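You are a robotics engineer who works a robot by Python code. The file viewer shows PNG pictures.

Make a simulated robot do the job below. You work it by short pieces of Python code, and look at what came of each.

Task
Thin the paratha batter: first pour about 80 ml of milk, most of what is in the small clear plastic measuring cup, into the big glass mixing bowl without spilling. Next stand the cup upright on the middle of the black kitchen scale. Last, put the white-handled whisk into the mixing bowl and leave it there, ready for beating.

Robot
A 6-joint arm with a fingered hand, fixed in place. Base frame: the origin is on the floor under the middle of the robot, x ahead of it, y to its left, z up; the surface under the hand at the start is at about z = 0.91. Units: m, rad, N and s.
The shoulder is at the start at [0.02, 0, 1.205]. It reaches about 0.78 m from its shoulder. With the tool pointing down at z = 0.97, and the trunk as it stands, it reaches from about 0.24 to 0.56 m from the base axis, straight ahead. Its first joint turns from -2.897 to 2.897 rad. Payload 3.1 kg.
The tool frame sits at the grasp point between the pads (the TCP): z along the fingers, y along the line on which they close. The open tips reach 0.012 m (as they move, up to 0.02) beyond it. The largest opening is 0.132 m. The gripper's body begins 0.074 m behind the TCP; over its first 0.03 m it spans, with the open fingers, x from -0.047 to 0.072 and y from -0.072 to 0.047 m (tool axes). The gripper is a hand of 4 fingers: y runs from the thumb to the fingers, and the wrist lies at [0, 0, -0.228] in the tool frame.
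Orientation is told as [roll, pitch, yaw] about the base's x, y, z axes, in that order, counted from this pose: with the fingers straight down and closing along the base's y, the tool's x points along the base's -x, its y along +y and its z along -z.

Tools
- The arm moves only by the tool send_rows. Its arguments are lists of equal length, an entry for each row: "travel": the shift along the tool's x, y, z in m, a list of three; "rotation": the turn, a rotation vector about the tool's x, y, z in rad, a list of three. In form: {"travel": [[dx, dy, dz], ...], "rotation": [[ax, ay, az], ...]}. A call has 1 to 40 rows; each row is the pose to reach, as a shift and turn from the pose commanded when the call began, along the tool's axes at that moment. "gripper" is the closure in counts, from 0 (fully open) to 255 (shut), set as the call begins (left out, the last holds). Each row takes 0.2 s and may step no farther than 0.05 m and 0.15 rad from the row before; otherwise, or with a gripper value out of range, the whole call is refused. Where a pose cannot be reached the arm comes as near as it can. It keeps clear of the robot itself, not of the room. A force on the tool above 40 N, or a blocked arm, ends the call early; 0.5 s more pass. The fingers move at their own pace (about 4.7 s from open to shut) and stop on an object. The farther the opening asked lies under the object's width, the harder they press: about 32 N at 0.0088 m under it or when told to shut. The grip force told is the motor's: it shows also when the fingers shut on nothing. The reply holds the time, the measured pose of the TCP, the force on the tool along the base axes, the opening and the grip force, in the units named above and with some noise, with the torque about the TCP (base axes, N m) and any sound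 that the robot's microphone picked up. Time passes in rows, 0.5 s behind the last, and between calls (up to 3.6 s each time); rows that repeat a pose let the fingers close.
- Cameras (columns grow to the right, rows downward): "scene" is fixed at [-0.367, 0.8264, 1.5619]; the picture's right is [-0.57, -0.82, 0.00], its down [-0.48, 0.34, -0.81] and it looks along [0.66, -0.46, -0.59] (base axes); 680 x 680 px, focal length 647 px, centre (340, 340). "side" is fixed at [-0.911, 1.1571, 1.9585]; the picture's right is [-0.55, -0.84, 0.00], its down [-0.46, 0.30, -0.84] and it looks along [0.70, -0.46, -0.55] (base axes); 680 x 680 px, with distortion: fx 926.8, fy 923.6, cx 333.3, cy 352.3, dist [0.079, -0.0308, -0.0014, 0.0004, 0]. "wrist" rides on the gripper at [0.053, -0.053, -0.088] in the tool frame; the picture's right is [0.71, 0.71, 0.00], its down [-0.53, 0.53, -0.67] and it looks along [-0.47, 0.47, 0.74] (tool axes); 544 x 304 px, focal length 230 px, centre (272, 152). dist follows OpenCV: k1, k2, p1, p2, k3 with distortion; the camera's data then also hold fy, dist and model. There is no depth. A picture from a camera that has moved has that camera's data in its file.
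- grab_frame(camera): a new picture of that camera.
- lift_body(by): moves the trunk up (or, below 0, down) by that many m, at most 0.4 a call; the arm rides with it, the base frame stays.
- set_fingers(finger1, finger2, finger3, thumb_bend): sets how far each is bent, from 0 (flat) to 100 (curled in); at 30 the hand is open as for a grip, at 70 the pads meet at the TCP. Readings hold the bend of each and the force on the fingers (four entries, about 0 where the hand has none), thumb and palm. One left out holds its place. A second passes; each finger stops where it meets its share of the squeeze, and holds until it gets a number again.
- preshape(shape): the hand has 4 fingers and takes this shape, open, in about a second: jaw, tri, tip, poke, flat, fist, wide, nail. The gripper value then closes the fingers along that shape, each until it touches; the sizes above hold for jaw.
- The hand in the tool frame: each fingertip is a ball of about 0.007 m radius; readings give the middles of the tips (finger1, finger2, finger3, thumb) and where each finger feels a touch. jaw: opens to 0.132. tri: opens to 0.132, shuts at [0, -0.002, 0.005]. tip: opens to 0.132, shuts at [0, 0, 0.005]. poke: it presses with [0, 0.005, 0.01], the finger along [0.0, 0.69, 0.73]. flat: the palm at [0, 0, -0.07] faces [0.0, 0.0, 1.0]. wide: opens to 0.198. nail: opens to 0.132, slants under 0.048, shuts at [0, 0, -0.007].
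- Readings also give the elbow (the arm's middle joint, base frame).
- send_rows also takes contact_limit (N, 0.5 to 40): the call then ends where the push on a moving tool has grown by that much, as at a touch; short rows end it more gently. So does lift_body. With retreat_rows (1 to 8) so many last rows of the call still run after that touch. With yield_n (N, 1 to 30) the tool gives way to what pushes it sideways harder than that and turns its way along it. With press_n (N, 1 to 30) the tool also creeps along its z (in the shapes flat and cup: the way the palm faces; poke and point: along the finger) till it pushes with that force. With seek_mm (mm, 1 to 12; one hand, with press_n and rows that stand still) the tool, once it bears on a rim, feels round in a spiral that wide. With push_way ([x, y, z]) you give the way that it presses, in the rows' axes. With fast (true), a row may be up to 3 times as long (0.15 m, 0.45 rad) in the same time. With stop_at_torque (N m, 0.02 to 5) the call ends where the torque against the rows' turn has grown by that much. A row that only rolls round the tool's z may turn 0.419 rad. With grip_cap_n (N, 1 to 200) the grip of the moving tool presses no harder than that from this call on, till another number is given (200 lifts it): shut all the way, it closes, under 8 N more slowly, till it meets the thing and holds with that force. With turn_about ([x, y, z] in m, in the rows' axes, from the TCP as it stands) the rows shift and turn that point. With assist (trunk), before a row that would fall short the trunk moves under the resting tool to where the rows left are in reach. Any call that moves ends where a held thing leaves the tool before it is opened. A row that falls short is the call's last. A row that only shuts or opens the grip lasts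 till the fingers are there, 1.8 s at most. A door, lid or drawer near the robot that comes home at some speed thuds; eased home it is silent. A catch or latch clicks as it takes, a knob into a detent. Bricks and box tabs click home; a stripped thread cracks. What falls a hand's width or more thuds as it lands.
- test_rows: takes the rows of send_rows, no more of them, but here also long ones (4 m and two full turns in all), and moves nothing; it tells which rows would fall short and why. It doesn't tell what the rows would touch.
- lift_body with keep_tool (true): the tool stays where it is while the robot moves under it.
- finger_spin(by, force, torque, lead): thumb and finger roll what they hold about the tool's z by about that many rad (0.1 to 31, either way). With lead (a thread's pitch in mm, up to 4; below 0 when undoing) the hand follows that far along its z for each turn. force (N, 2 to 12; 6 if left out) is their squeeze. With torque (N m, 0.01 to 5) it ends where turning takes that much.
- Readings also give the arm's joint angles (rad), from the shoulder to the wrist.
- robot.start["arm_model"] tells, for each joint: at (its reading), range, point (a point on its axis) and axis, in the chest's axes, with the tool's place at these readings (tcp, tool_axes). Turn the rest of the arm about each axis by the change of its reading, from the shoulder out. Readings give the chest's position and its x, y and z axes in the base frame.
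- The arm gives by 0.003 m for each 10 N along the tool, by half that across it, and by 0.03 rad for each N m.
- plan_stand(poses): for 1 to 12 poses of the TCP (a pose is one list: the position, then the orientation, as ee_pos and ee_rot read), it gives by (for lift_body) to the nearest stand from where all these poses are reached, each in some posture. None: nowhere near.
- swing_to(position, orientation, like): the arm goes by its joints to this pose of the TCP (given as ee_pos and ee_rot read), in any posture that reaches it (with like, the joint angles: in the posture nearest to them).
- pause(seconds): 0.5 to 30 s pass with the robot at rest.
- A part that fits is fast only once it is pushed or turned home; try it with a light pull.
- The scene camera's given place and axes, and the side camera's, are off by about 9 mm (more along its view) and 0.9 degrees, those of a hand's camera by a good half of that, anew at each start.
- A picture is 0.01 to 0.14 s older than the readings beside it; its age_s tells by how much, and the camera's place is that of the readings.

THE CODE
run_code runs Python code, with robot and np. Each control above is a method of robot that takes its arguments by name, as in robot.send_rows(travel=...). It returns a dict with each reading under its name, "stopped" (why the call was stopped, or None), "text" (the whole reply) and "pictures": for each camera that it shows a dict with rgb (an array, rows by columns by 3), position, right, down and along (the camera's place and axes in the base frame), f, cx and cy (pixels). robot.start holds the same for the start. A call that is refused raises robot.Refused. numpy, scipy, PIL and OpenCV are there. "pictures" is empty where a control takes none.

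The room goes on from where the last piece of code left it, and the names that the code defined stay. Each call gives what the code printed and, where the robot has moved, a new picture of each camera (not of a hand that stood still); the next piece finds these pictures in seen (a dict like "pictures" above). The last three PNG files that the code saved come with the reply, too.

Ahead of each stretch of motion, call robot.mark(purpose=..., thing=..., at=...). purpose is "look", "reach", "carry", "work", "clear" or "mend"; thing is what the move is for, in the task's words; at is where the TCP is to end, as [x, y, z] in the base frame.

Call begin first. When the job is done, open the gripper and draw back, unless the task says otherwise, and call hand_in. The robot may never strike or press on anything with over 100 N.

Request:
begin()

```text
The code runs in /workdir/runs/start0.
time: 0.0
ee_pos: [0.332, 0.2218, 1.2778]
ee_rot: [-0.002, 0.0, -0.001]
force: [-0.2, 0.3, -0.4]
ft_torque: [0.01, -0.04, -0.02]
opening: 0.1318
gripper_force: 0.1
shape: jaw
bend: [30.0, 30.0, 30.0, 30.0]
finger forces: [0.0, 0.0, 0.0, 0.0, 0.0, 0.1]
fingertips: [[0.0726, -0.0002, 0.0049], [-0.0003, 0.0718, 0.0045], [-0.0723, -0.001, 0.0052], [-0.0002, -0.0724, 0.0049]]
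joint angles: [-0.62, 0.297, 0.0, 1.218, 0.0, 1.628, -0.951]
elbow: [0.1097, 0.0661, 1.4589]
trunk travel left (down, up): [-0.329, 0.056]
chest position: [0.0018, 0.0015, 1.2034]
chest axes: [[1.0, 0.0004, -0.0008], [-0.0004, 1.0, -0.0013], [0.0008, 0.0013, 1.0]]
at 0 s; pictures: scene, wrist, side
```

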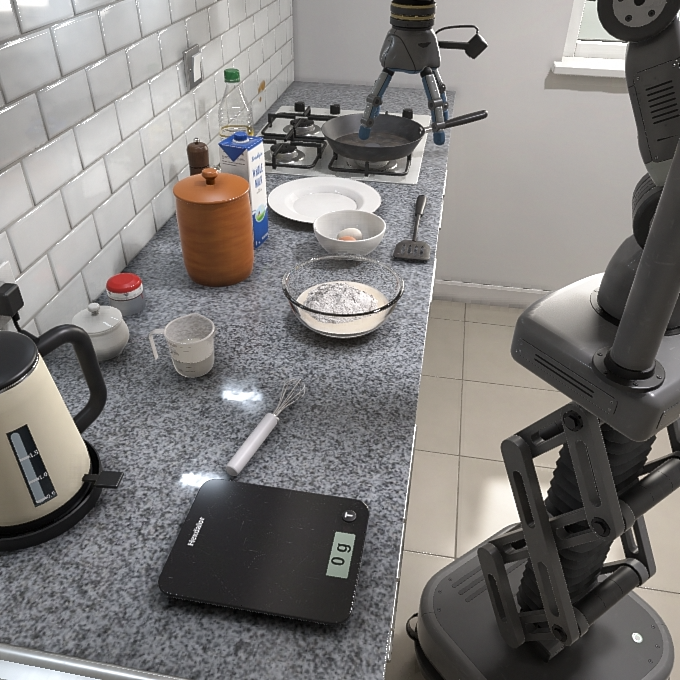

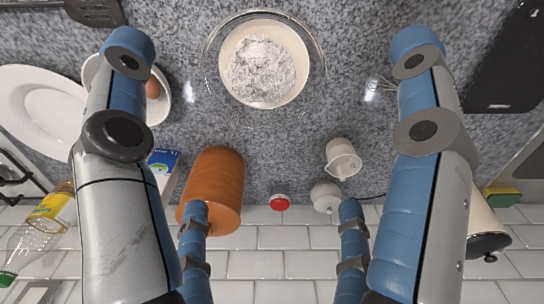

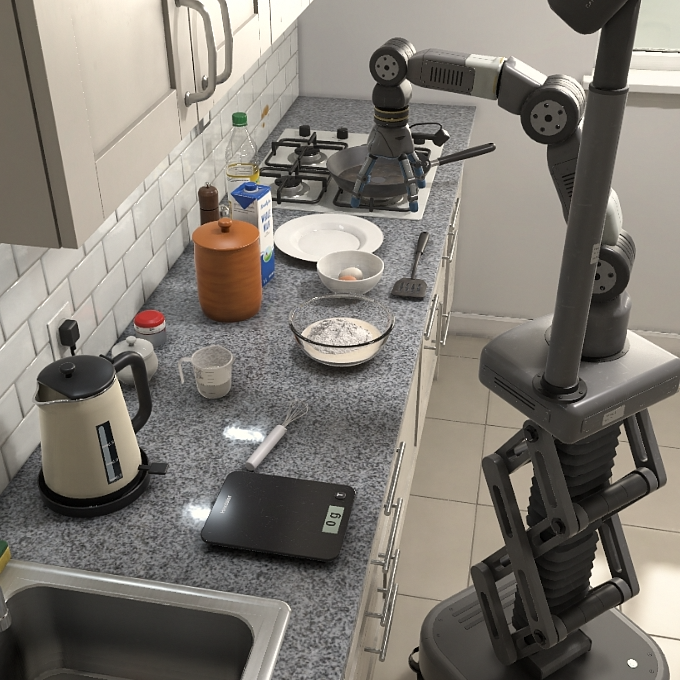

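```python
import cv2, json
from PIL import Image
S=robot.start
print(S.keys())
print(S['arm_model'])
P=S['pictures']
for k,p in P.items():
    print(k,{a:b for a,b in p.items() if a!='rgb'})
def crop(p,box,s,name):
    im=Image.fromarray(np.asarray(p['rgb']).astype(np.uint8)).crop(box)
    im=im.resize((int(im.width*s),int(im.height*s)),Image.BICUBIC); im.save(name)
crop(P['scene'],(130,290,250,410),8,'a.png')
crop(P['side'],(160,320,260,420),9,'b.png')
crop(P['wrist'],(180,0,430,230),4,'c.png')
```

```text
dict_keys(['stopped', 'text', 'time', 'ee_pos', 'ee_rot', 'force', 'ft_torque', 'opening', 'gripper_force', 'shape', 'bend', 'finger forces', 'fingertips', 'joint angles', 'elbow', 'trunk travel left (down, up)', 'chest position', 'chest axes', 'pictures', 'arm_model'])
{'at': [-0.61942, 0.29618, 0.0, 1.21737, 0.00017, 1.62769, -0.9519], 'range': [[-2.86234, 2.86234], [-1.46608, 2.05949], [0.0, 0.0], [0.03491, 2.56563], [-2.86234, 2.86234], [-2.00713, 2.00713], [-3.00197, 3.00197]], 'point': [[0.0191, -0.0014, -0.1504], [0.019, -0.0016, 0.0007], [0.0385, 0.0123, 0.0796], [0.1102, 0.0633, 0.2538], [0.179, 0.1123, 0.2924], [0.3284, 0.2188, 0.3032], [0.3284, 0.2189, 0.2332]], 'axis': [[0.0008, 0.0013, -1.0], [-0.5805, 0.8143, 0.0006], [0.0, 0.0, 0.0], [-0.5805, 0.8143, 0.0006], [0.8129, 0.5795, 0.0586], [-0.5805, 0.8143, 0.0007], [0.0009, 0.0016, -1.0]], 'slides': [False, False, False, False, False, False, False], 'tcp': [0.3286, 0.2192, 0.0753], 'tool_axes': [[-1.0, -0.0004, -0.0009], [-0.0004, 1.0, 0.0016], [0.0009, 0.0016, -1.0]]}
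scene {'position': array([-0.367 ,  0.8264,  1.5619]), 'right': array([-0.5711, -0.8209,  0.    ]), 'down': array([-0.4845,  0.337 , -0.8073]), 'along': array([ 0.6627, -0.461 , -0.5902]), 'f': 646.9, 'cx': 340.0, 'cy': 340.0, 'age_s': 0.106}
wrist {'position': array([0.2761, 0.169 , 1.3653]), 'right': array([-7.086e-01,  7.056e-01,  1.000e-04]), 'down': array([0.5249, 0.5268, 0.6685]), 'along': array([ 0.4717,  0.4738, -0.7436]), 'f': 229.6, 'cx': 272.0, 'cy': 152.0, 'age_s': 0.135}
side {'position': array([-0.911 ,  1.1571,  1.9585]), 'right': array([-0.5466, -0.8374,  0.    ]), 'down': array([-0.4606,  0.3006, -0.8351]), 'along': array([ 0.6994, -0.4564, -0.55  ]), 'f': 926.8, 'cx': 333.3, 'cy': 352.3, 'fy': 923.6, 'dist': array([ 0.079 , -0.0308, -0.0014,  0.0004,  0.    ]), 'model': 'radial', 'age_s': 0.12}
at 0 s; pictures: a.png, b.png, c.png
```

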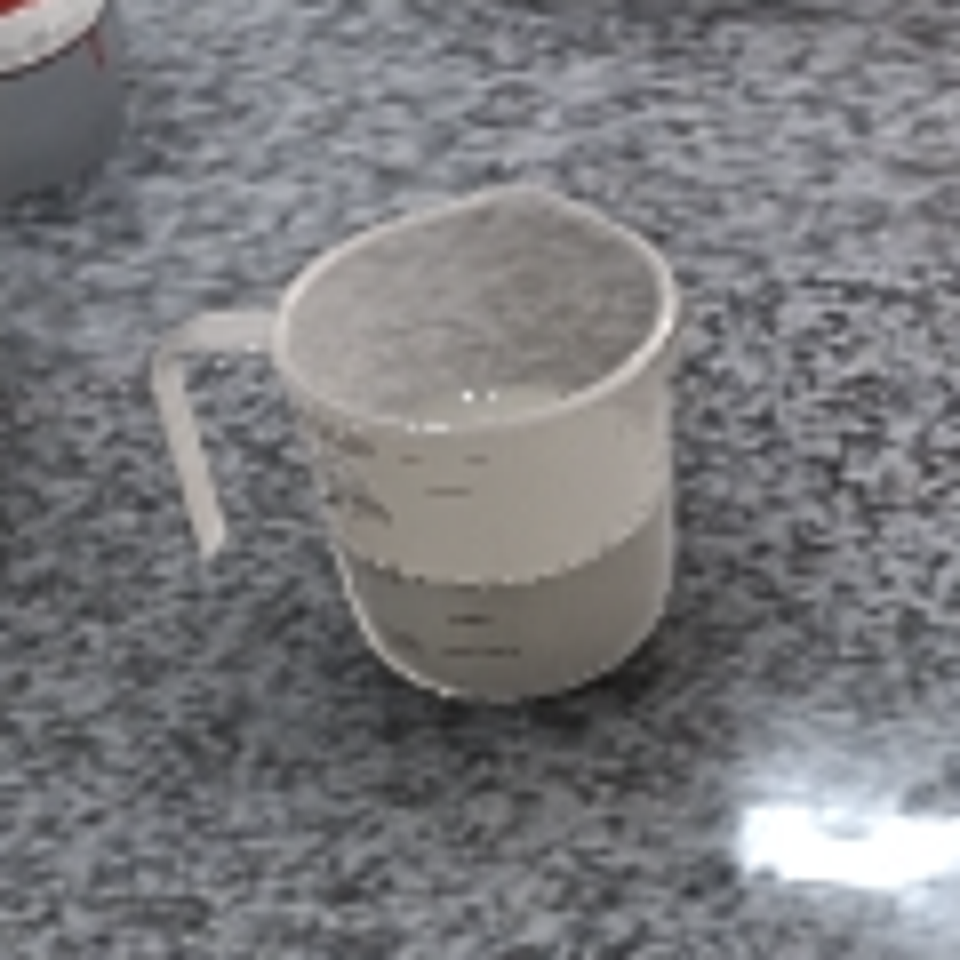

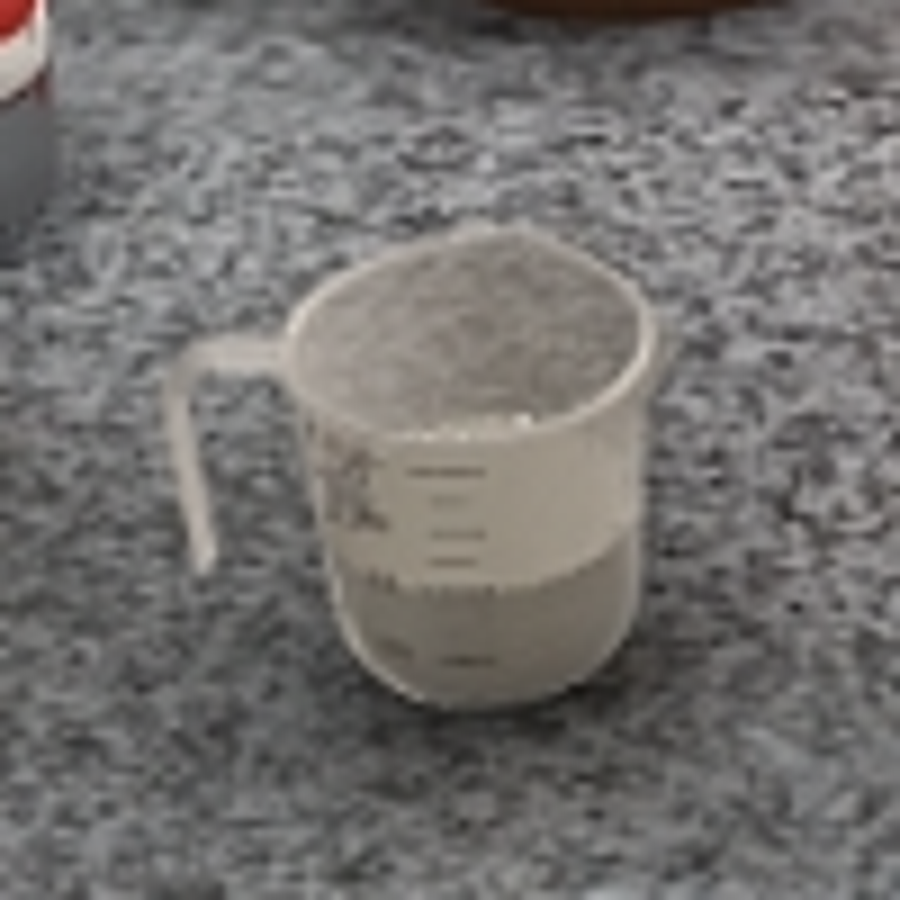

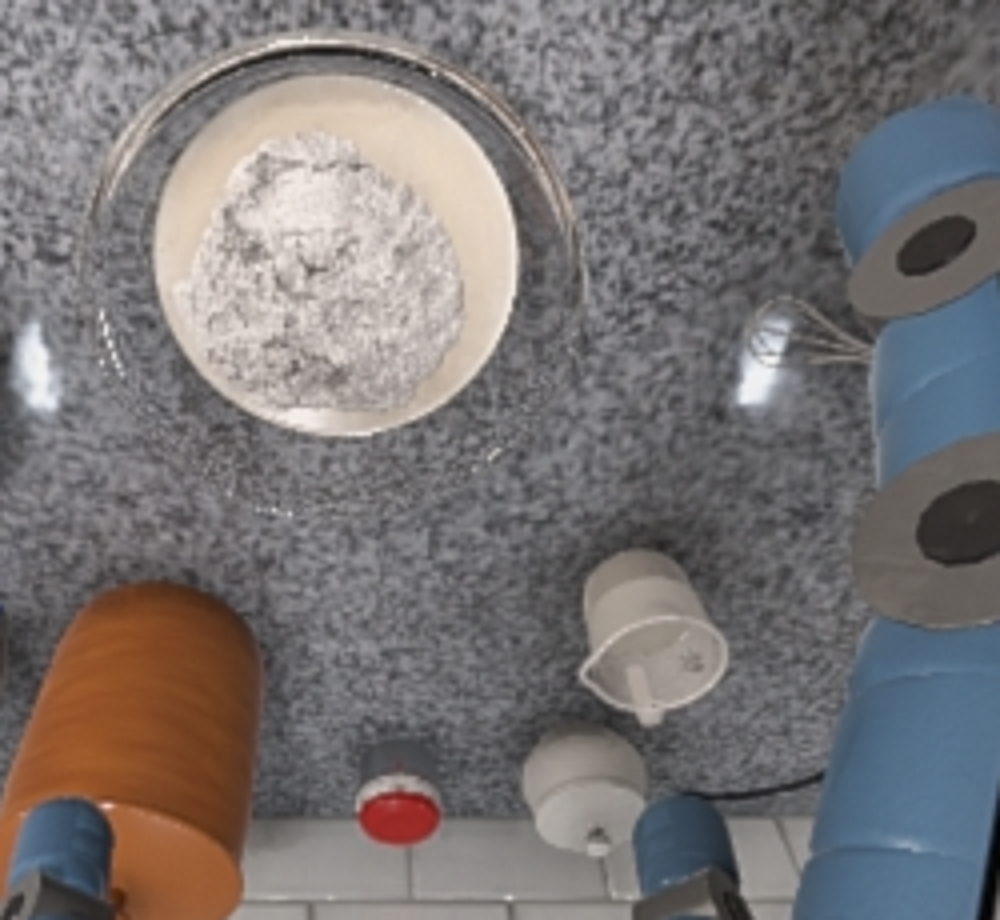

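```python
r=robot.grab_frame(camera='scene'); print(r.keys())
def grab(cam,n=1):
    acc=None
    for i in range(n):
        r=robot.grab_frame(camera=cam)
        p=r['pictures'][cam]
        acc=p['rgb'].astype(float) if acc is None else acc+p['rgb']
    p=dict(p); p['rgb']=np.clip(acc/n+0.5,0,255).astype(np.uint8); return p
A={c:grab(c,4) for c in ['scene','side','wrist']}
print({a:b for a,b in A['wrist'].items() if a!='rgb'})
def ray(p,u,v):
    fy=p.get('fy',p['f'])
    x=(u-p['cx'])/p['f']; y=(v-p['cy'])/fy
    if 'dist' in p:
        K=np.array([[p['f'],0,p['cx']],[0,fy,p['cy']],[0,0,1]])
        x,y=cv2.undistortPoints(np.array([[[u,v]]],float),K,np.array(p['dist']))[0,0]
    d=np.array(p['right'])*x+np.array(p['down'])*y+np.array(p['along'])
    return np.array(p['position']),d/np.linalg.norm(d)
def onz(p,u,v,z):
    o,d=ray(p,u,v); return o+d*(z-o[2])/d[2]
def proj(p,X):
    X=np.atleast_2d(X)-np.array(p['position'])
    x=X@np.array(p['right']);y=X@np.array(p['down']);z=X@np.array(p['along'])
    x=x/z;y=y/z
    if 'dist' in p:
        k1,k2,p1,p2,k3=p['dist'];r2=x*x+y*y;g=1+k1*r2+k2*r2*r2+k3*r2**3
        x,y=x*g+2*p1*x*y+p2*(r2+2*x*x),y*g+p1*(r2+2*y*y)+2*p2*x*y
    return np.c_[p['cx']+p['f']*x,p['cy']+p.get('fy',p['f'])*y]
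def tri(obs):
    M=np.zeros((3,3));b=np.zeros(3)
    for p,u,v in obs:
        o,d=ray(p,u,v);Q=np.eye(3)-np.outer(d,d);M+=Q;b+=Q@o
    X=np.linalg.solve(M,b)
    return X,[np.round(proj(p,X)[0]-[u,v],1) for p,u,v in obs]
crop(A['scene'],(140,350,400,640),3.6,'a.png')
crop(A['side'],(180,380,380,580),5,'b.png')
crop(A['wrist'],(0,0,544,304),3,'c.png')
```

```text
dict_keys(['stopped', 'text', 'taken', 'pictures'])
{'position': array([0.2761, 0.169 , 1.3653]), 'right': array([-7.086e-01,  7.056e-01,  1.000e-04]), 'down': array([0.5249, 0.5268, 0.6685]), 'along': array([ 0.4717,  0.4738, -0.7436]), 'f': 229.6, 'cx': 272.0, 'cy': 152.0, 'age_s': 0.135}
at 0 s; pictures: a.png, b.png, c.png
```

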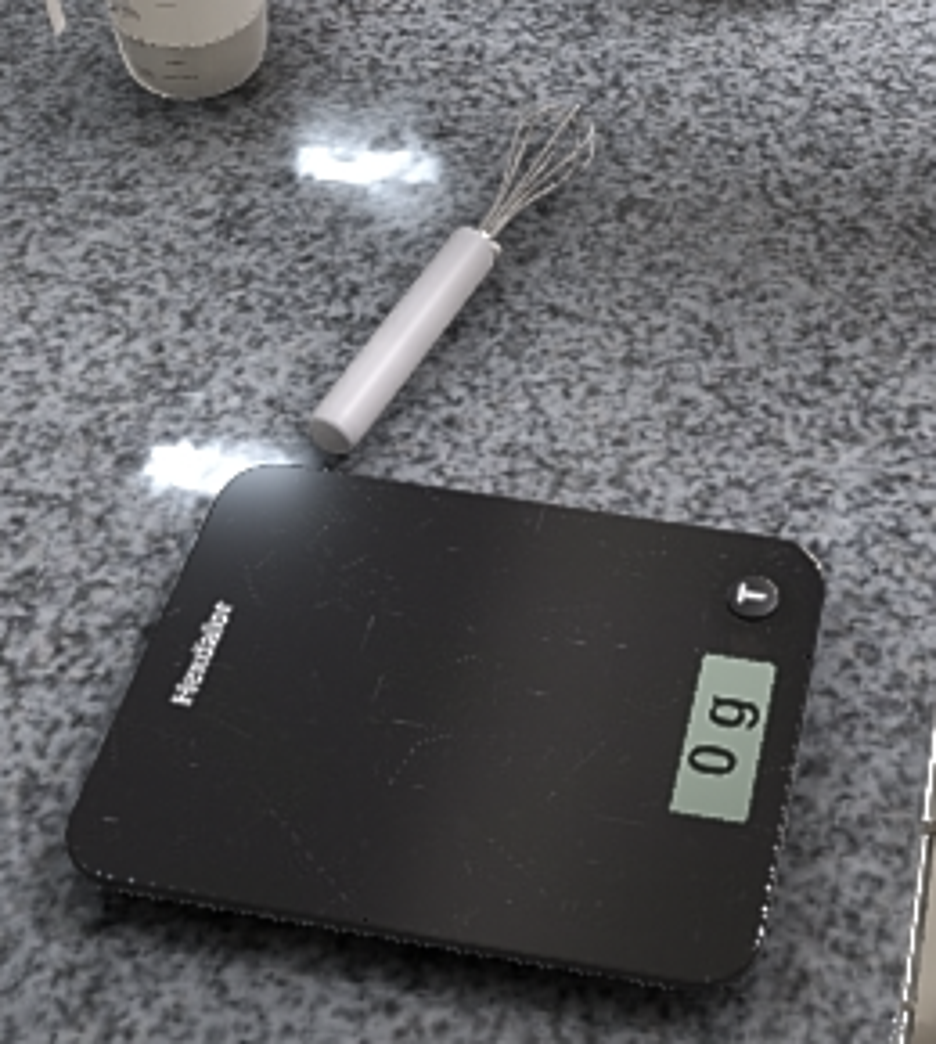

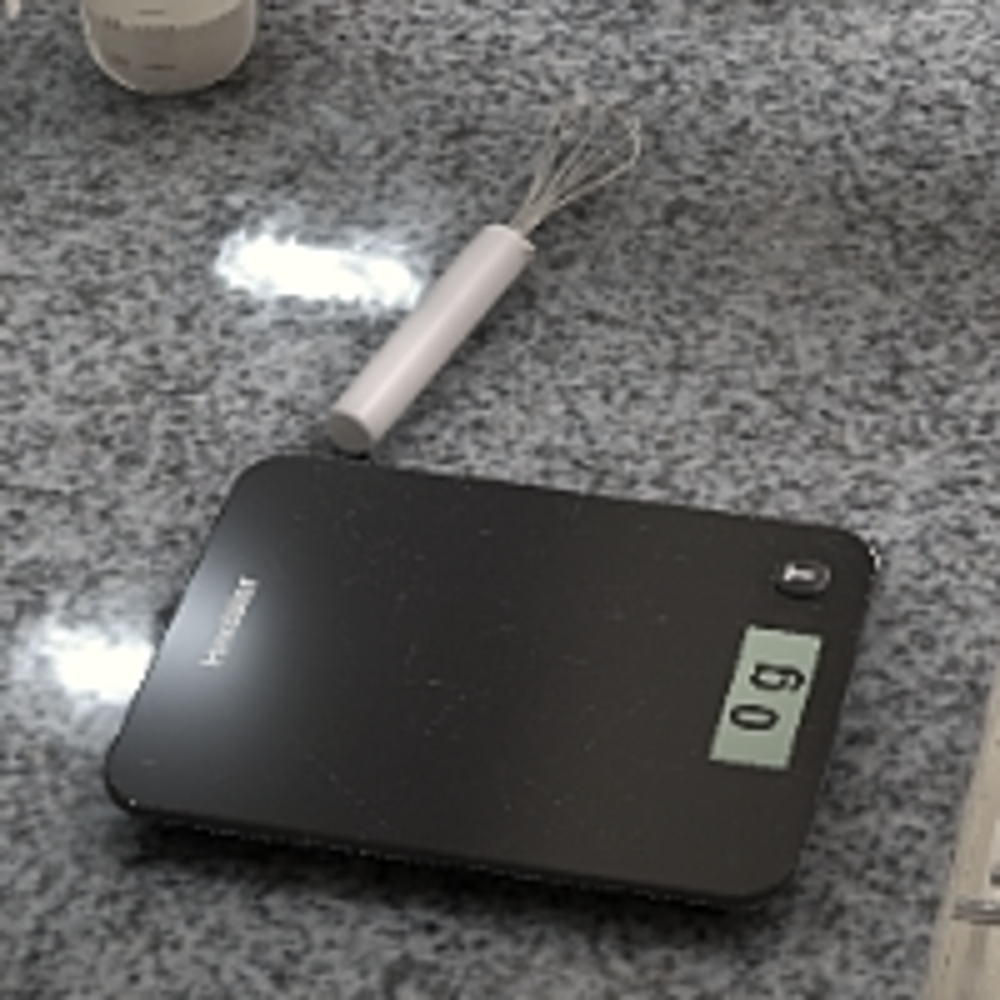

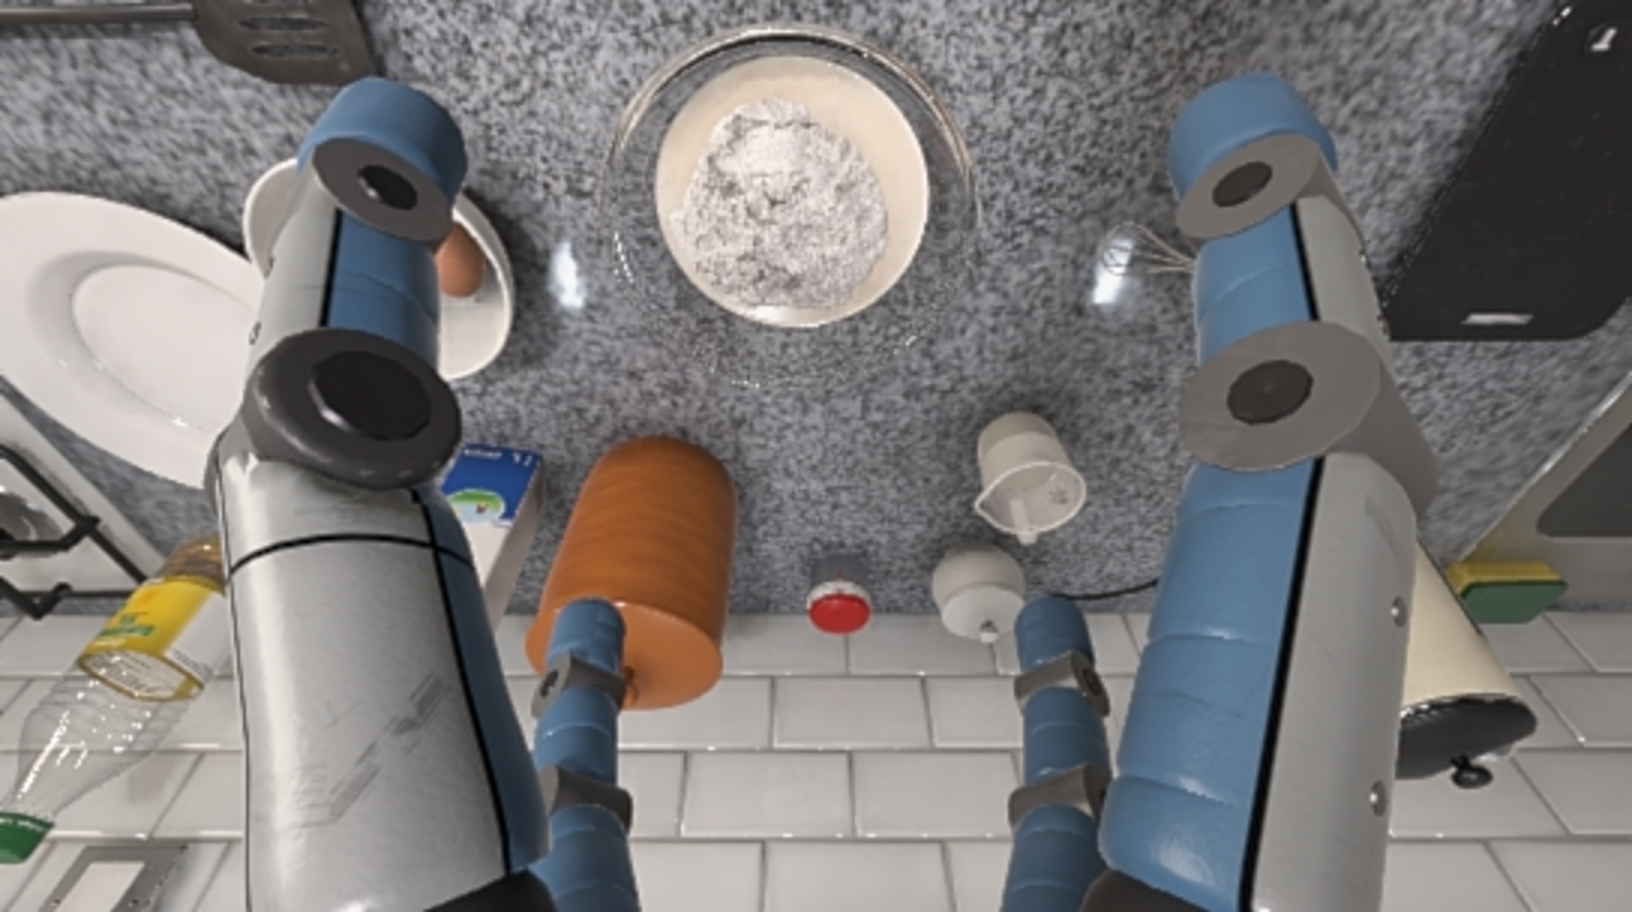

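```python
def ortho(p,z=0.91,x0=-0.25,x1=0.75,y0=-0.05,y1=0.95,res=0.001):
    xs=np.arange(x0,x1,res);ys=np.arange(y1,y0,-res)
    X,Y=np.meshgrid(xs,ys)
    W=np.c_[X.ravel(),Y.ravel(),np.full(X.size,z)]
    uv=proj(p,W).astype(np.float32)-0.5
    return cv2.remap(np.asarray(p['rgb']),uv[:,0].reshape(X.shape),uv[:,1].reshape(X.shape),cv2.INTER_CUBIC)
def grid(im,x0=-0.25,y1=0.95,res=0.001):
    im=im.copy()
    for x in np.arange(-0.2,0.75,0.1):
        u=int((x-x0)/res);cv2.line(im,(u,0),(u,im.shape[0]),(255,255,0),1);cv2.putText(im,'%.1f'%x,(u+2,14),0,0.5,(255,0,0),1)
    for y in np.arange(0,0.95,0.1):
        v=int((y1-y)/res);cv2.line(im,(0,v),(im.shape[1],v),(255,255,0),1);cv2.putText(im,'%.1f'%y,(2,v-2),0,0.5,(255,0,0),1)
    return im
for c,n in zip(['scene','side','wrist'],'abc'):
    Image.fromarray(grid(ortho(A[c]))).save(n+'.png')
```

```text
at 0 s; pictures: a.png, b.png, c.png
```

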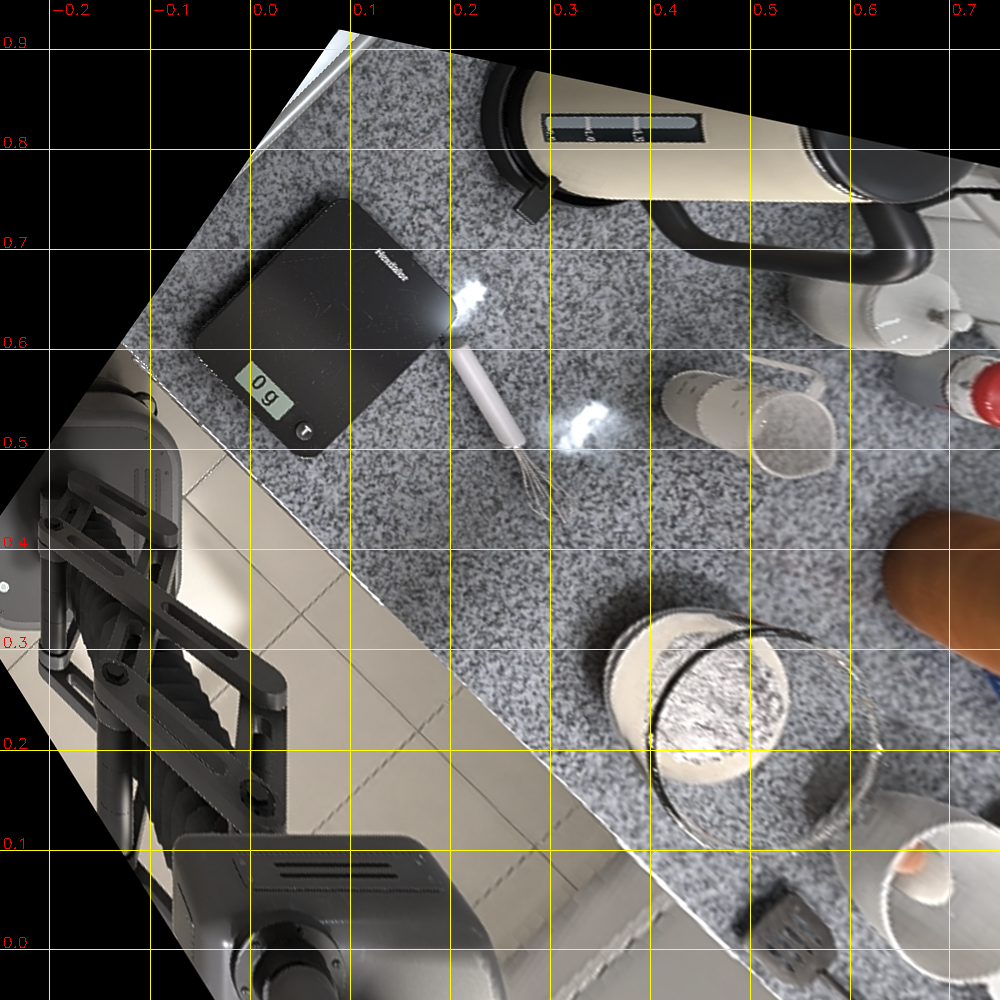

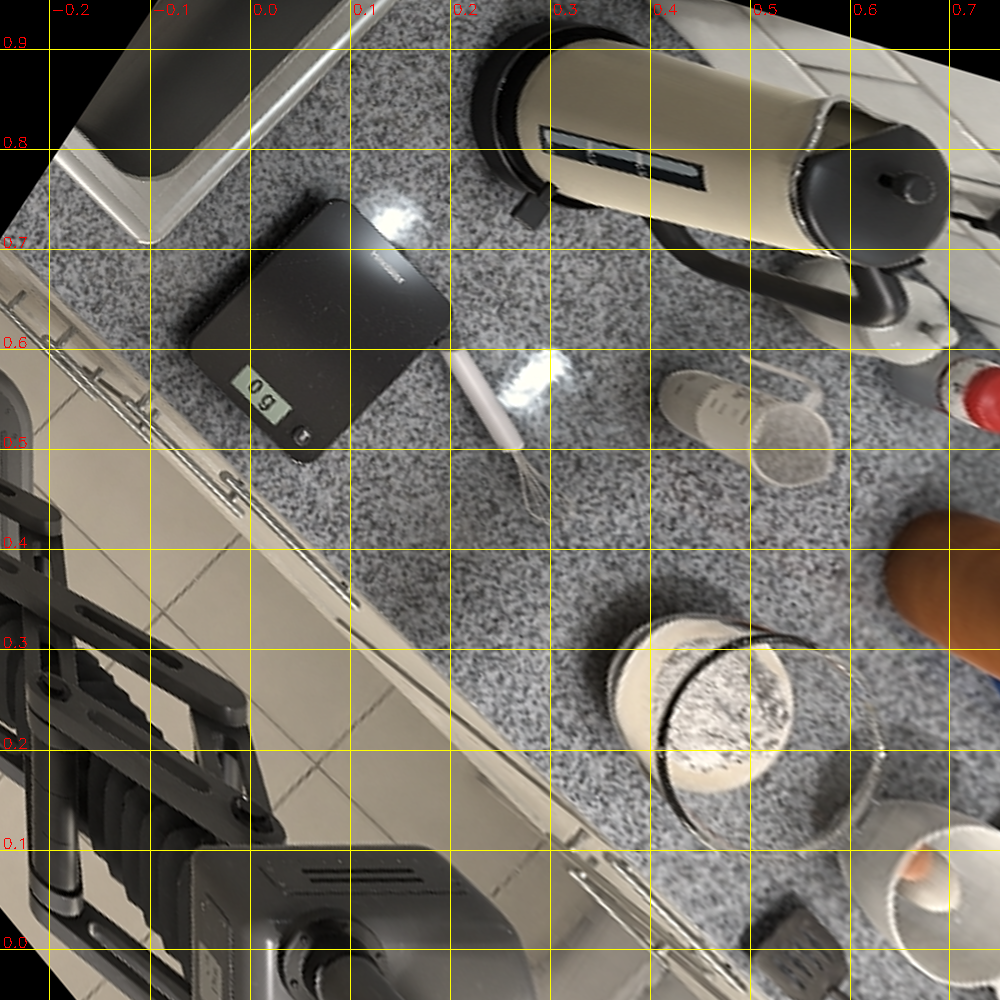

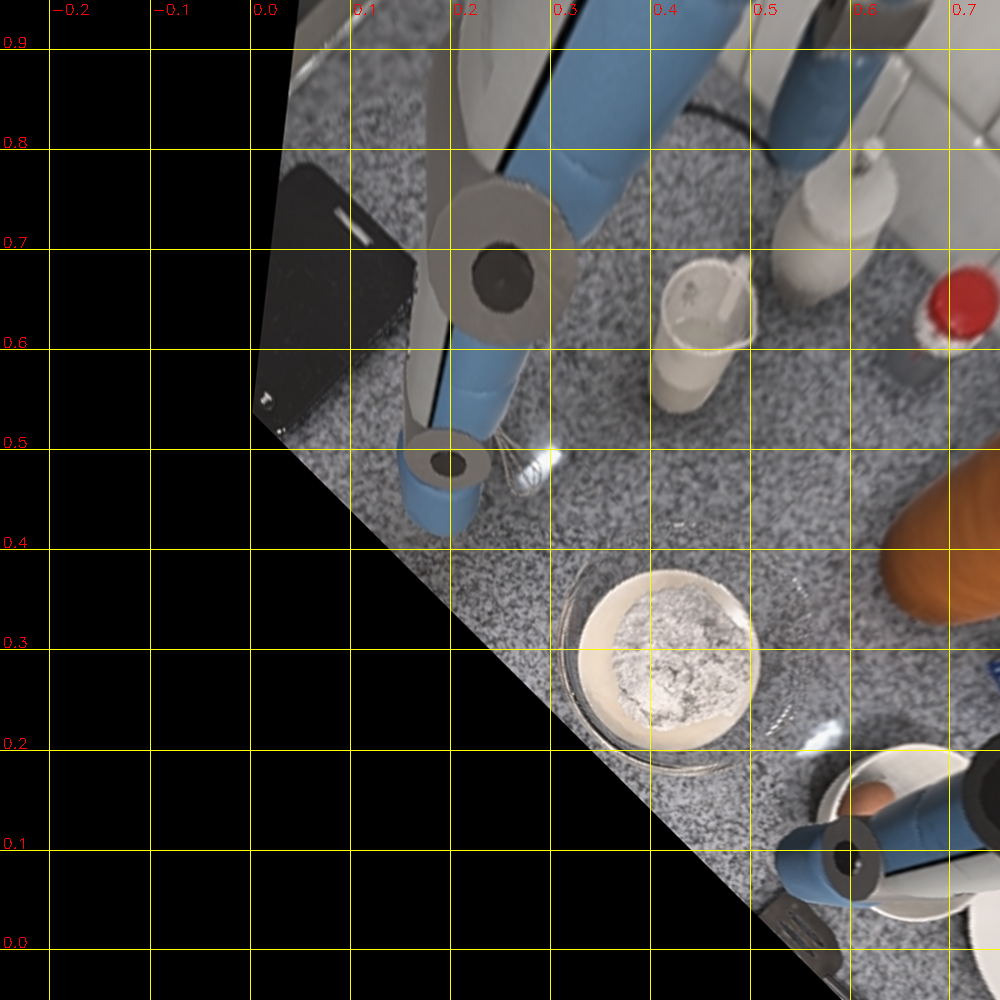

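```python
def hp(im,s1=1.5,s2=8):
    g=cv2.cvtColor(im,cv2.COLOR_RGB2GRAY).astype(np.float32)
    return cv2.GaussianBlur(g,(0,0),s1)-cv2.GaussianBlur(g,(0,0),s2)
def match(pa,pb,z=0.91,step=30,h=30,srch=40,thr=0.5):
    ia,ib=ortho(pa,z),ortho(pb,z)
    a=np.clip(hp(ia),-25,25);b=np.clip(hp(ib),-25,25);out=[]
    for v in range(h+srch,1000-h-srch,step):
        for u in range(h+srch,1000-h-srch,step):
            if ia[v-h:v+h,u-h:u+h].max(2).min()==0: continue
            t=a[v-h:v+h,u-h:u+h]
            if min(t[:h,:h].std(),t[h:,:h].std(),t[:h,h:].std(),t[h:,h:].std())<3: continue
            m=cv2.matchTemplate(b[v-h-srch:v+h+srch,u-h-srch:u+h+srch],t,cv2.TM_CCOEFF_NORMED)
            _,mx,_,l=cv2.minMaxLoc(m)
            if mx>thr and 0<l[0]<2*srch and 0<l[1]<2*srch:
                m2=m.copy();m2[max(0,l[1]-6):l[1]+7,max(0,l[0]-6):l[0]+7]=0
                if m2.max()>mx*0.65: continue
                i,j=l
                dx=(m[j,i-1]-m[j,i+1])/(2*(m[j,i-1]-2*m[j,i]+m[j,i+1]));dy=(m[j-1,i]-m[j+1,i])/(2*(m[j-1,i]-2*m[j,i]+m[j+1,i]))
                Xa=np.array([-0.25+u*.001,0.95-v*.001,z]);Xb=Xa+[(i+dx-srch)*.001,-(j+dy-srch)*.001,0]
                out.append((proj(pa,Xa)[0],proj(pb,Xb)[0],Xa,Xb-Xa,mx))
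    return out
M1=match(A['wrist'],A['scene']);M2=match(A['wrist'],A['side']);M3=match(A['scene'],A['side'])
print(len(M1),len(M2),len(M3))
for m in M1: print(m[2].round(3),m[3].round(4),round(m[4],2))
crop(A['scene'],(340,0,510,170),6,'a.png')
crop(A['side'],(330,90,470,230),7,'b.png')
from scipy.spatial.transform import Rotation as Ro
R0=np.diag([-1.,1,-1])
def Rof(rpy): return Ro.from_euler('xyz',rpy).as_matrix()@R0
def rpyof(R): return Ro.from_matrix(R@R0).as_euler('xyz')
tips=np.array(S['ee_pos'])+np.array(S['fingertips'])@Rof(S['ee_rot']).T
print(tips)
print((proj(A['scene'],tips)-[340,0])*6,(proj(A['side'],tips)-[330,90])*7,proj(A['wrist'],tips)*3)
```

```text
120 116 283
[0.12 0.88 0.91] [ 0.0192 -0.0152  0.    ] 0.81
[0.15 0.88 0.91] [ 0.0185 -0.0156  0.    ] 0.73
[0.09 0.85 0.91] [ 0.0189 -0.014   0.    ] 0.86
[0.12 0.85 0.91] [ 0.0186 -0.0143  0.    ] 0.86
[0.15 0.85 0.91] [ 0.018  -0.0145  0.    ] 0.82
[0.09 0.82 0.91] [ 0.0185 -0.0133  0.    ] 0.86
[0.12 0.82 0.91] [ 0.018  -0.0137  0.    ] 0.91
[0.15 0.82 0.91] [ 0.0177 -0.0138  0.    ] 0.84
[0.09 0.79 0.91] [ 0.0178 -0.0128  0.    ] 0.74
[0.12 0.79 0.91] [ 0.0174 -0.0127  0.    ] 0.89
[0.15 0.79 0.91] [ 0.017 -0.013  0.   ] 0.87
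[0.12 0.76 0.91] [ 0.0163 -0.0125  0.    ] 0.78
[0.15 0.76 0.91] [ 0.0164 -0.0124  0.    ] 0.86
[0.15 0.73 0.91] [ 0.0158 -0.012   0.    ] 0.81
[0.18 0.73 0.91] [ 0.016 -0.012  0.   ] 0.6
[0.36 0.7  0.91] [ 0.0115 -0.0127  0.    ] 0.75
[0.39 0.7  0.91] [ 0.0114 -0.0133  0.    ] 0.62
[0.36 0.67 0.91] [ 0.0112 -0.012   0.    ] 0.9
[0.39 0.67 0.91] [ 0.0106 -0.0123  0.    ] 0.59
[0.33 0.64 0.91] [ 0.011  -0.0108  0.    ] 0.75
[0.36 0.64 0.91] [ 0.0107 -0.011   0.    ] 0.91
[0.54 0.64 0.91] [ 0.0078 -0.0129  0.    ] 0.57
[0.3  0.61 0.91] [ 0.0107 -0.0098  0.    ] 0.65
[0.33 0.61 0.91] [ 0.0105 -0.0101  0.    ] 0.88
[0.36 0.61 0.91] [ 0.0103 -0.0104  0.    ] 0.91
[0.54 0.61 0.91] [ 0.0077 -0.0114  0.    ] 0.54
[0.57 0.61 0.91] [ 0.0072 -0.0116  0.    ] 0.63
[0.3  0.58 0.91] [ 0.0103 -0.0088  0.    ] 0.72
[0.33 0.58 0.91] [ 0.0101 -0.009   0.    ] 0.72
[0.36 0.58 0.91] [ 0.0098 -0.0091  0.    ] 0.76
[0.57 0.58 0.91] [ 0.007  -0.0115  0.    ] 0.64
[0.6  0.58 0.91] [ 0.0061 -0.0121  0.    ] 0.8
[0.63 0.58 0.91] [ 0.0051 -0.0131  0.    ] 0.64
[0.12 0.55 0.91] [ 0.0129 -0.0058  0.    ] 0.66
[0.6  0.55 0.91] [ 0.006  -0.0111  0.    ] 0.72
[0.63 0.55 0.91] [ 0.0049 -0.0116  0.    ] 0.86
[0.66 0.55 0.91] [ 0.0041 -0.0121  0.    ] 0.78
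[0.09 0.52 0.91] [ 0.0132 -0.0049  0.    ] 0.52
[0.12 0.52 0.91] [ 0.0125 -0.0049  0.    ] 0.76
[0.39 0.52 0.91] [ 0.0074 -0.0079  0.    ] 0.76
[0.42 0.52 0.91] [ 0.0066 -0.0083  0.    ] 0.53
[0.54 0.52 0.91] [ 0.0053 -0.0094  0.    ] 0.6
[0.57 0.52 0.91] [ 0.0047 -0.01    0.    ] 0.52
[0.6  0.52 0.91] [ 0.0047 -0.0103  0.    ] 0.69
[0.63 0.52 0.91] [ 0.0043 -0.0107  0.    ] 0.9
[0.66 0.52 0.91] [ 0.0038 -0.011   0.    ] 0.87
[0.12 0.49 0.91] [ 0.0119 -0.0037  0.    ] 0.86
[0.36 0.49 0.91] [ 0.0073 -0.0065  0.    ] 0.76
[0.39 0.49 0.91] [ 0.0069 -0.007   0.    ] 0.85
[0.42 0.49 0.91] [ 0.0064 -0.0075  0.    ] 0.87
[0.45 0.49 0.91] [ 0.0059 -0.0076  0.    ] 0.79
[0.48 0.49 0.91] [ 0.0053 -0.0079  0.    ] 0.73
[0.51 0.49 0.91] [ 0.005  -0.0081  0.    ] 0.66
[0.54 0.49 0.91] [ 0.0049 -0.0085  0.    ] 0.59
[0.57 0.49 0.91] [ 0.004 -0.009  0.   ] 0.78
[0.6  0.49 0.91] [ 0.0037 -0.0096  0.    ] 0.86
[0.63 0.49 0.91] [ 0.0034 -0.0099  0.    ] 0.89
[0.66 0.49 0.91] [ 0.0028 -0.0101  0.    ] 0.85
[0.15 0.46 0.91] [ 0.0109 -0.0034  0.    ] 0.63
[0.33 0.46 0.91] [ 0.0072 -0.0057  0.    ] 0.71
[0.36 0.46 0.91] [ 0.0069 -0.0058  0.    ] 0.91
[0.39 0.46 0.91] [ 0.0064 -0.0062  0.    ] 0.89
[0.42 0.46 0.91] [ 0.0057 -0.0066  0.    ] 0.88
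[0.45 0.46 0.91] [ 0.0053 -0.0069  0.    ] 0.87
[0.48 0.46 0.91] [ 0.0048 -0.0072  0.    ] 0.88
[0.51 0.46 0.91] [ 0.0043 -0.0075  0.    ] 0.8
[0.54 0.46 0.91] [ 0.0042 -0.0082  0.    ] 0.76
[0.57 0.46 0.91] [ 0.0036 -0.0082  0.    ] 0.87
[0.6  0.46 0.91] [ 0.0031 -0.0086  0.    ] 0.91
[0.63 0.46 0.91] [ 0.0028 -0.0091  0.    ] 0.89
[0.18 0.43 0.91] [ 0.0093 -0.002   0.    ] 0.51
[0.21 0.43 0.91] [ 0.0088 -0.0027  0.    ] 0.59
[0.24 0.43 0.91] [ 0.0083 -0.0034  0.    ] 0.83
[0.27 0.43 0.91] [ 0.0079 -0.0037  0.    ] 0.75
[0.3  0.43 0.91] [ 0.0072 -0.004   0.    ] 0.76
[0.33 0.43 0.91] [ 0.0068 -0.0044  0.    ] 0.88
[0.36 0.43 0.91] [ 0.0064 -0.0048  0.    ] 0.84
[0.39 0.43 0.91] [ 0.0057 -0.0052  0.    ] 0.73
[0.42 0.43 0.91] [ 0.0048 -0.0052  0.    ] 0.7
[0.45 0.43 0.91] [ 0.0046 -0.0055  0.    ] 0.66
[0.48 0.43 0.91] [ 0.0043 -0.0066  0.    ] 0.71
[0.51 0.43 0.91] [ 0.0038 -0.0066  0.    ] 0.84
[0.54 0.43 0.91] [ 0.0033 -0.007   0.    ] 0.93
[0.57 0.43 0.91] [ 0.003  -0.0074  0.    ] 0.93
[0.6  0.43 0.91] [ 0.0025 -0.0077  0.    ] 0.91
[0.63 0.43 0.91] [ 0.0022 -0.0083  0.    ] 0.9
[0.21 0.4  0.91] [ 0.0083 -0.0017  0.    ] 0.87
[0.24 0.4  0.91] [ 0.0077 -0.0022  0.    ] 0.91
[0.27 0.4  0.91] [ 0.0072 -0.0026  0.    ] 0.93
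[0.3  0.4  0.91] [ 0.0067 -0.0031  0.    ] 0.91
[0.33 0.4  0.91] [ 0.0062 -0.0032  0.    ] 0.77
[0.51 0.4  0.91] [ 0.0035 -0.0055  0.    ] 0.66
[0.54 0.4  0.91] [ 0.0029 -0.0062  0.    ] 0.82
[0.57 0.4  0.91] [ 0.0023 -0.0063  0.    ] 0.92
[0.6  0.4  0.91] [ 0.0018 -0.0066  0.    ] 0.92
[0.63 0.4  0.91] [ 0.0018 -0.0071  0.    ] 0.91
[0.24 0.37 0.91] [ 0.0072 -0.0013  0.    ] 0.93
[0.27 0.37 0.91] [ 0.0067 -0.0017  0.    ] 0.92
[0.3  0.37 0.91] [ 0.0064 -0.0021  0.    ] 0.81
[0.54 0.37 0.91] [ 0.0021 -0.0053  0.    ] 0.56
[0.57 0.37 0.91] [ 0.0014 -0.0057  0.    ] 0.74
[0.6  0.37 0.91] [ 0.0011 -0.0057  0.    ] 0.91
[0.63 0.37 0.91] [ 0.001  -0.0058  0.    ] 0.91
[0.27 0.34 0.91] [ 0.0061 -0.0006  0.    ] 0.92
[0.3  0.34 0.91] [ 0.0057 -0.001   0.    ] 0.61
[0.57 0.34 0.91] [-0.0001 -0.0051  0.    ] 0.51
[0.6  0.34 0.91] [ 0.0002 -0.0049  0.    ] 0.92
[0.63 0.34 0.91] [-0.0001 -0.0049  0.    ] 0.91
[0.6  0.31 0.91] [-0.0001 -0.0038  0.    ] 0.75
[0.63 0.31 0.91] [-0.0005 -0.0041  0.    ] 0.9
[0.66 0.31 0.91] [-0.0015 -0.0043  0.    ] 0.88
[0.6  0.28 0.91] [-0.0001 -0.0037  0.    ] 0.5
[0.63 0.28 0.91] [-0.0011 -0.0034  0.    ] 0.76
[0.66 0.28 0.91] [-0.0019 -0.0037  0.    ] 0.93
[0.63 0.25 0.91] [-0.0016 -0.003   0.    ] 0.56
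[0.66 0.25 0.91] [-0.0025 -0.0026  0.    ] 0.89
[0.51 0.16 0.91] [-0.0011  0.0032  0.    ] 0.57
[0.54 0.16 0.91] [-0.0018  0.0026  0.    ] 0.7
[0.48 0.13 0.91] [0.001  0.0043 0.    ] 0.57
[0.51 0.13 0.91] [-0.0001  0.0038  0.    ] 0.67
[[0.25939983 0.2216628  1.27290041]
 [0.33237179 0.29359052 1.27315641]
 [0.40429895 0.2207173  1.27260201]
 [0.33212759 0.14939018 1.27304481]]
[[622.71749007 809.85715673]
 [167.57502294 780.94023337]
 [229.04704129 649.71493314]
 [642.12489189 670.74538965]] [[598.99594019 845.83174874]
 [195.50869156 809.01022992]
 [269.20657286 652.87386737]
 [650.45604532 683.09862026]] [[1209.31739428  112.39465307]
 [1030.68588688  606.07446472]
 [ 572.71603142  601.75604088]
 [ 385.81501825  113.80812734]]
at 0 s; pictures: a.png, b.png
```

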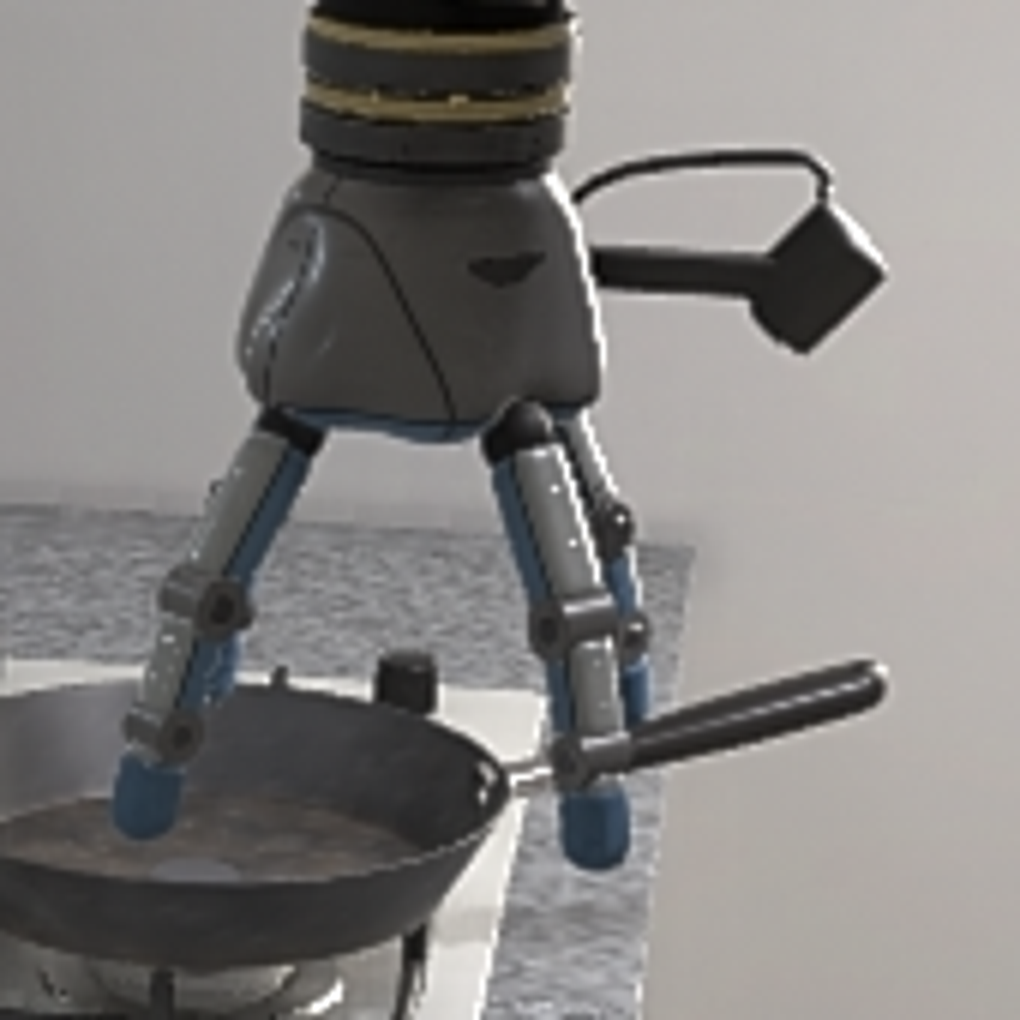

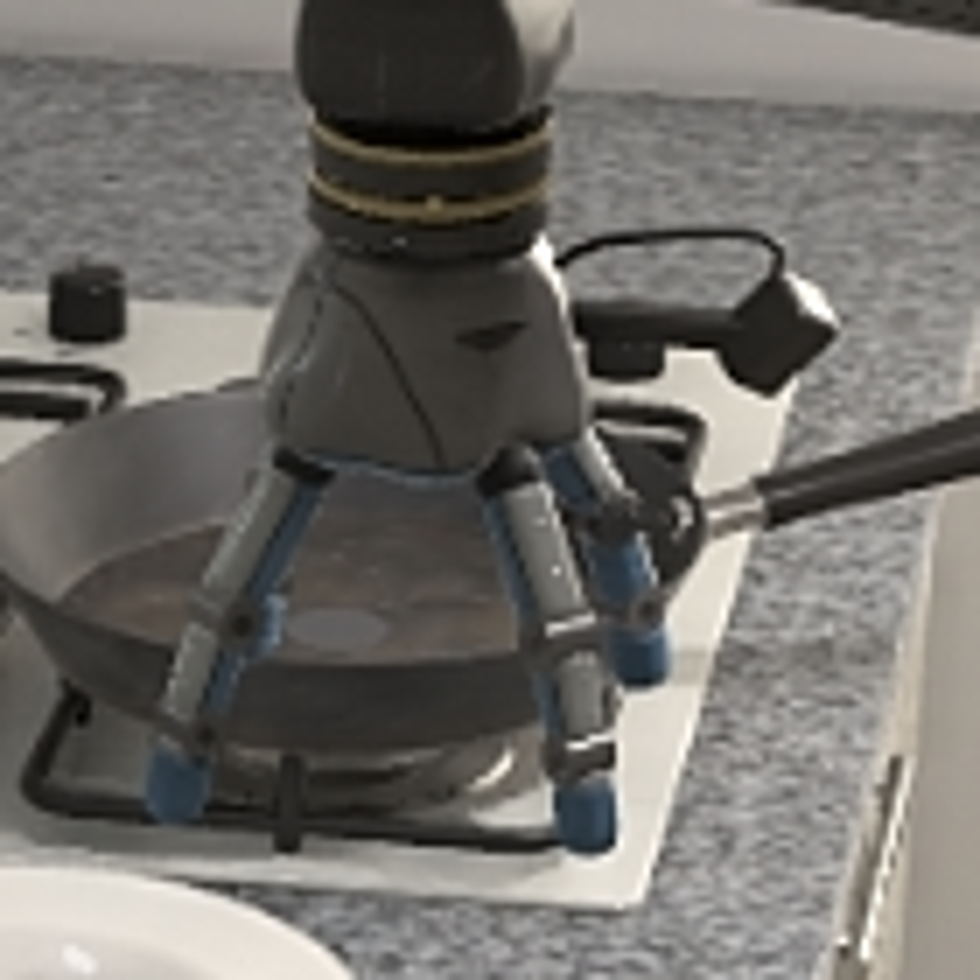

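```python
from scipy.optimize import least_squares
def corr(p,x):
    q=dict(p);Rm=np.c_[p['right'],p['down'],p['along']]
    q['position']=np.array(p['position'])+Rm@x[:3]
    Rn=Rm@Ro.from_rotvec(x[3:6]).as_matrix()
    q['right'],q['down'],q['along']=Rn.T
    return q
def rays(p,uv):
    uv=np.asarray(uv,float);fy=p.get('fy',p['f'])
    if 'dist' in p:
        K=np.array([[p['f'],0,p['cx']],[0,fy,p['cy']],[0,0,1]])
        xy=cv2.undistortPoints(uv.reshape(-1,1,2),K,np.array(p['dist']))[:,0]
    else: xy=(uv-[p['cx'],p['cy']])/[p['f'],fy]
    d=np.c_[xy,np.ones(len(xy))]@np.array([p['right'],p['down'],p['along']])
    return d/np.linalg.norm(d,axis=1)[:,None]
def onzs(p,uv,z):
    d=rays(p,uv);o=np.array(p['position']);return o+d*((z-o[2])/d[:,2])[:,None]
IDX={'scene':0,'side':6,'wrist':12}
PAIRS=[('wrist',A['wrist'],'scene',A['scene'],M1),('wrist',A['wrist'],'side',A['side'],M2),('scene',A['scene'],'side',A['side'],M3)]
KNOWN=[('scene',A['scene'],tips,np.array([[594,838],[144,810],[208,680],[617,700]])/6+[340,0],np.array([.7,.7,2,2])),
       ('side',A['side'],tips,np.array([[586,826],[175,795],[255,635],[640,660]])/7+[330,90],np.array([.7,.7,2,.8])),
       ('wrist',A['wrist'],tips,np.array([[1240,130],[1050,627],[588,629],[395,132]])/3,np.array([5,2,2,5]))]
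ZPRIOR=[0.91,0.004]
def resid(x):
    r=[]
    for ca,pa,cb,pb,M in PAIRS:
        ua=np.array([m[0] for m in M]);ub=np.array([m[1] for m in M])
        d=onzs(corr(pa,x[IDX[ca]:]),ua,x[18])-onzs(corr(pb,x[IDX[cb]:]),ub,x[18])
        d=d[:,:2].ravel()/0.001
        r.append(d/np.sqrt(1+d*d)**0.8)
    for c,p,X,uv,s in KNOWN:
        r.append(((proj(corr(p,x[IDX[c]:]),X)-uv)/s[:,None]).ravel())
    sg=np.array(([.005,.005,.008]+[.009]*3)*2+[.003,.003,.004]+[.005]*3)
    r.append(x[:18]/sg);r.append([(x[18]-ZPRIOR[0])/ZPRIOR[1]])
    return np.concatenate(r)
x0=np.r_[np.zeros(18),.91]
sol=least_squares(resid,x0,x_scale=0.005);XC=sol.x
print(XC.round(4),sol.cost);print(np.sqrt(np.diag(np.linalg.inv(sol.jac.T@sol.jac))).round(4))
print(sol.fun[-43:].round(1), np.median(np.abs(sol.fun[:-43])))
def C(c,p): return corr(p,XC[IDX[c]:])
B={c:C(c,A[c]) for c in A}
crop(A['scene'],(270,240,420,350),7,'a.png')
crop(A['side'],(275,280,410,380),7,'b.png')
crop(A['wrist'],(310,125,375,190),14,'c.png')
```

```text
[ 1.200e-03  8.000e-04 -1.360e-02  1.900e-03  6.400e-03 -1.080e-02
  3.900e-03  5.000e-04  1.600e-02 -6.000e-04 -1.000e-04  3.500e-03
 -2.300e-03 -4.400e-03  1.000e-03  3.500e-03 -6.200e-03  4.300e-03
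  9.117e-01] 75.61235455568624
[0.002  0.0012 0.0031 0.0006 0.0018 0.0014 0.0034 0.0014 0.0056 0.0006
 0.0019 0.0014 0.0008 0.0007 0.0007 0.001  0.0016 0.0017 0.0014]
[ 0.3  0.7  1.  -0.8  0.2 -0.3 -0.   0.3  0.1  0.5  0.8 -0.5 -0.1  0.
 -0.3  0.8 -0.2  0.9 -0.3  0.3 -0.2 -0.6  0.6  1.3  0.2  0.2 -1.7  0.2
  0.7 -1.2  0.8  0.1  2.  -0.1 -0.   0.4 -0.8 -1.5  0.3  0.7 -1.2  0.9
  0.4] 0.12864792332662942
at 0 s; pictures: a.png, b.png, c.png
```

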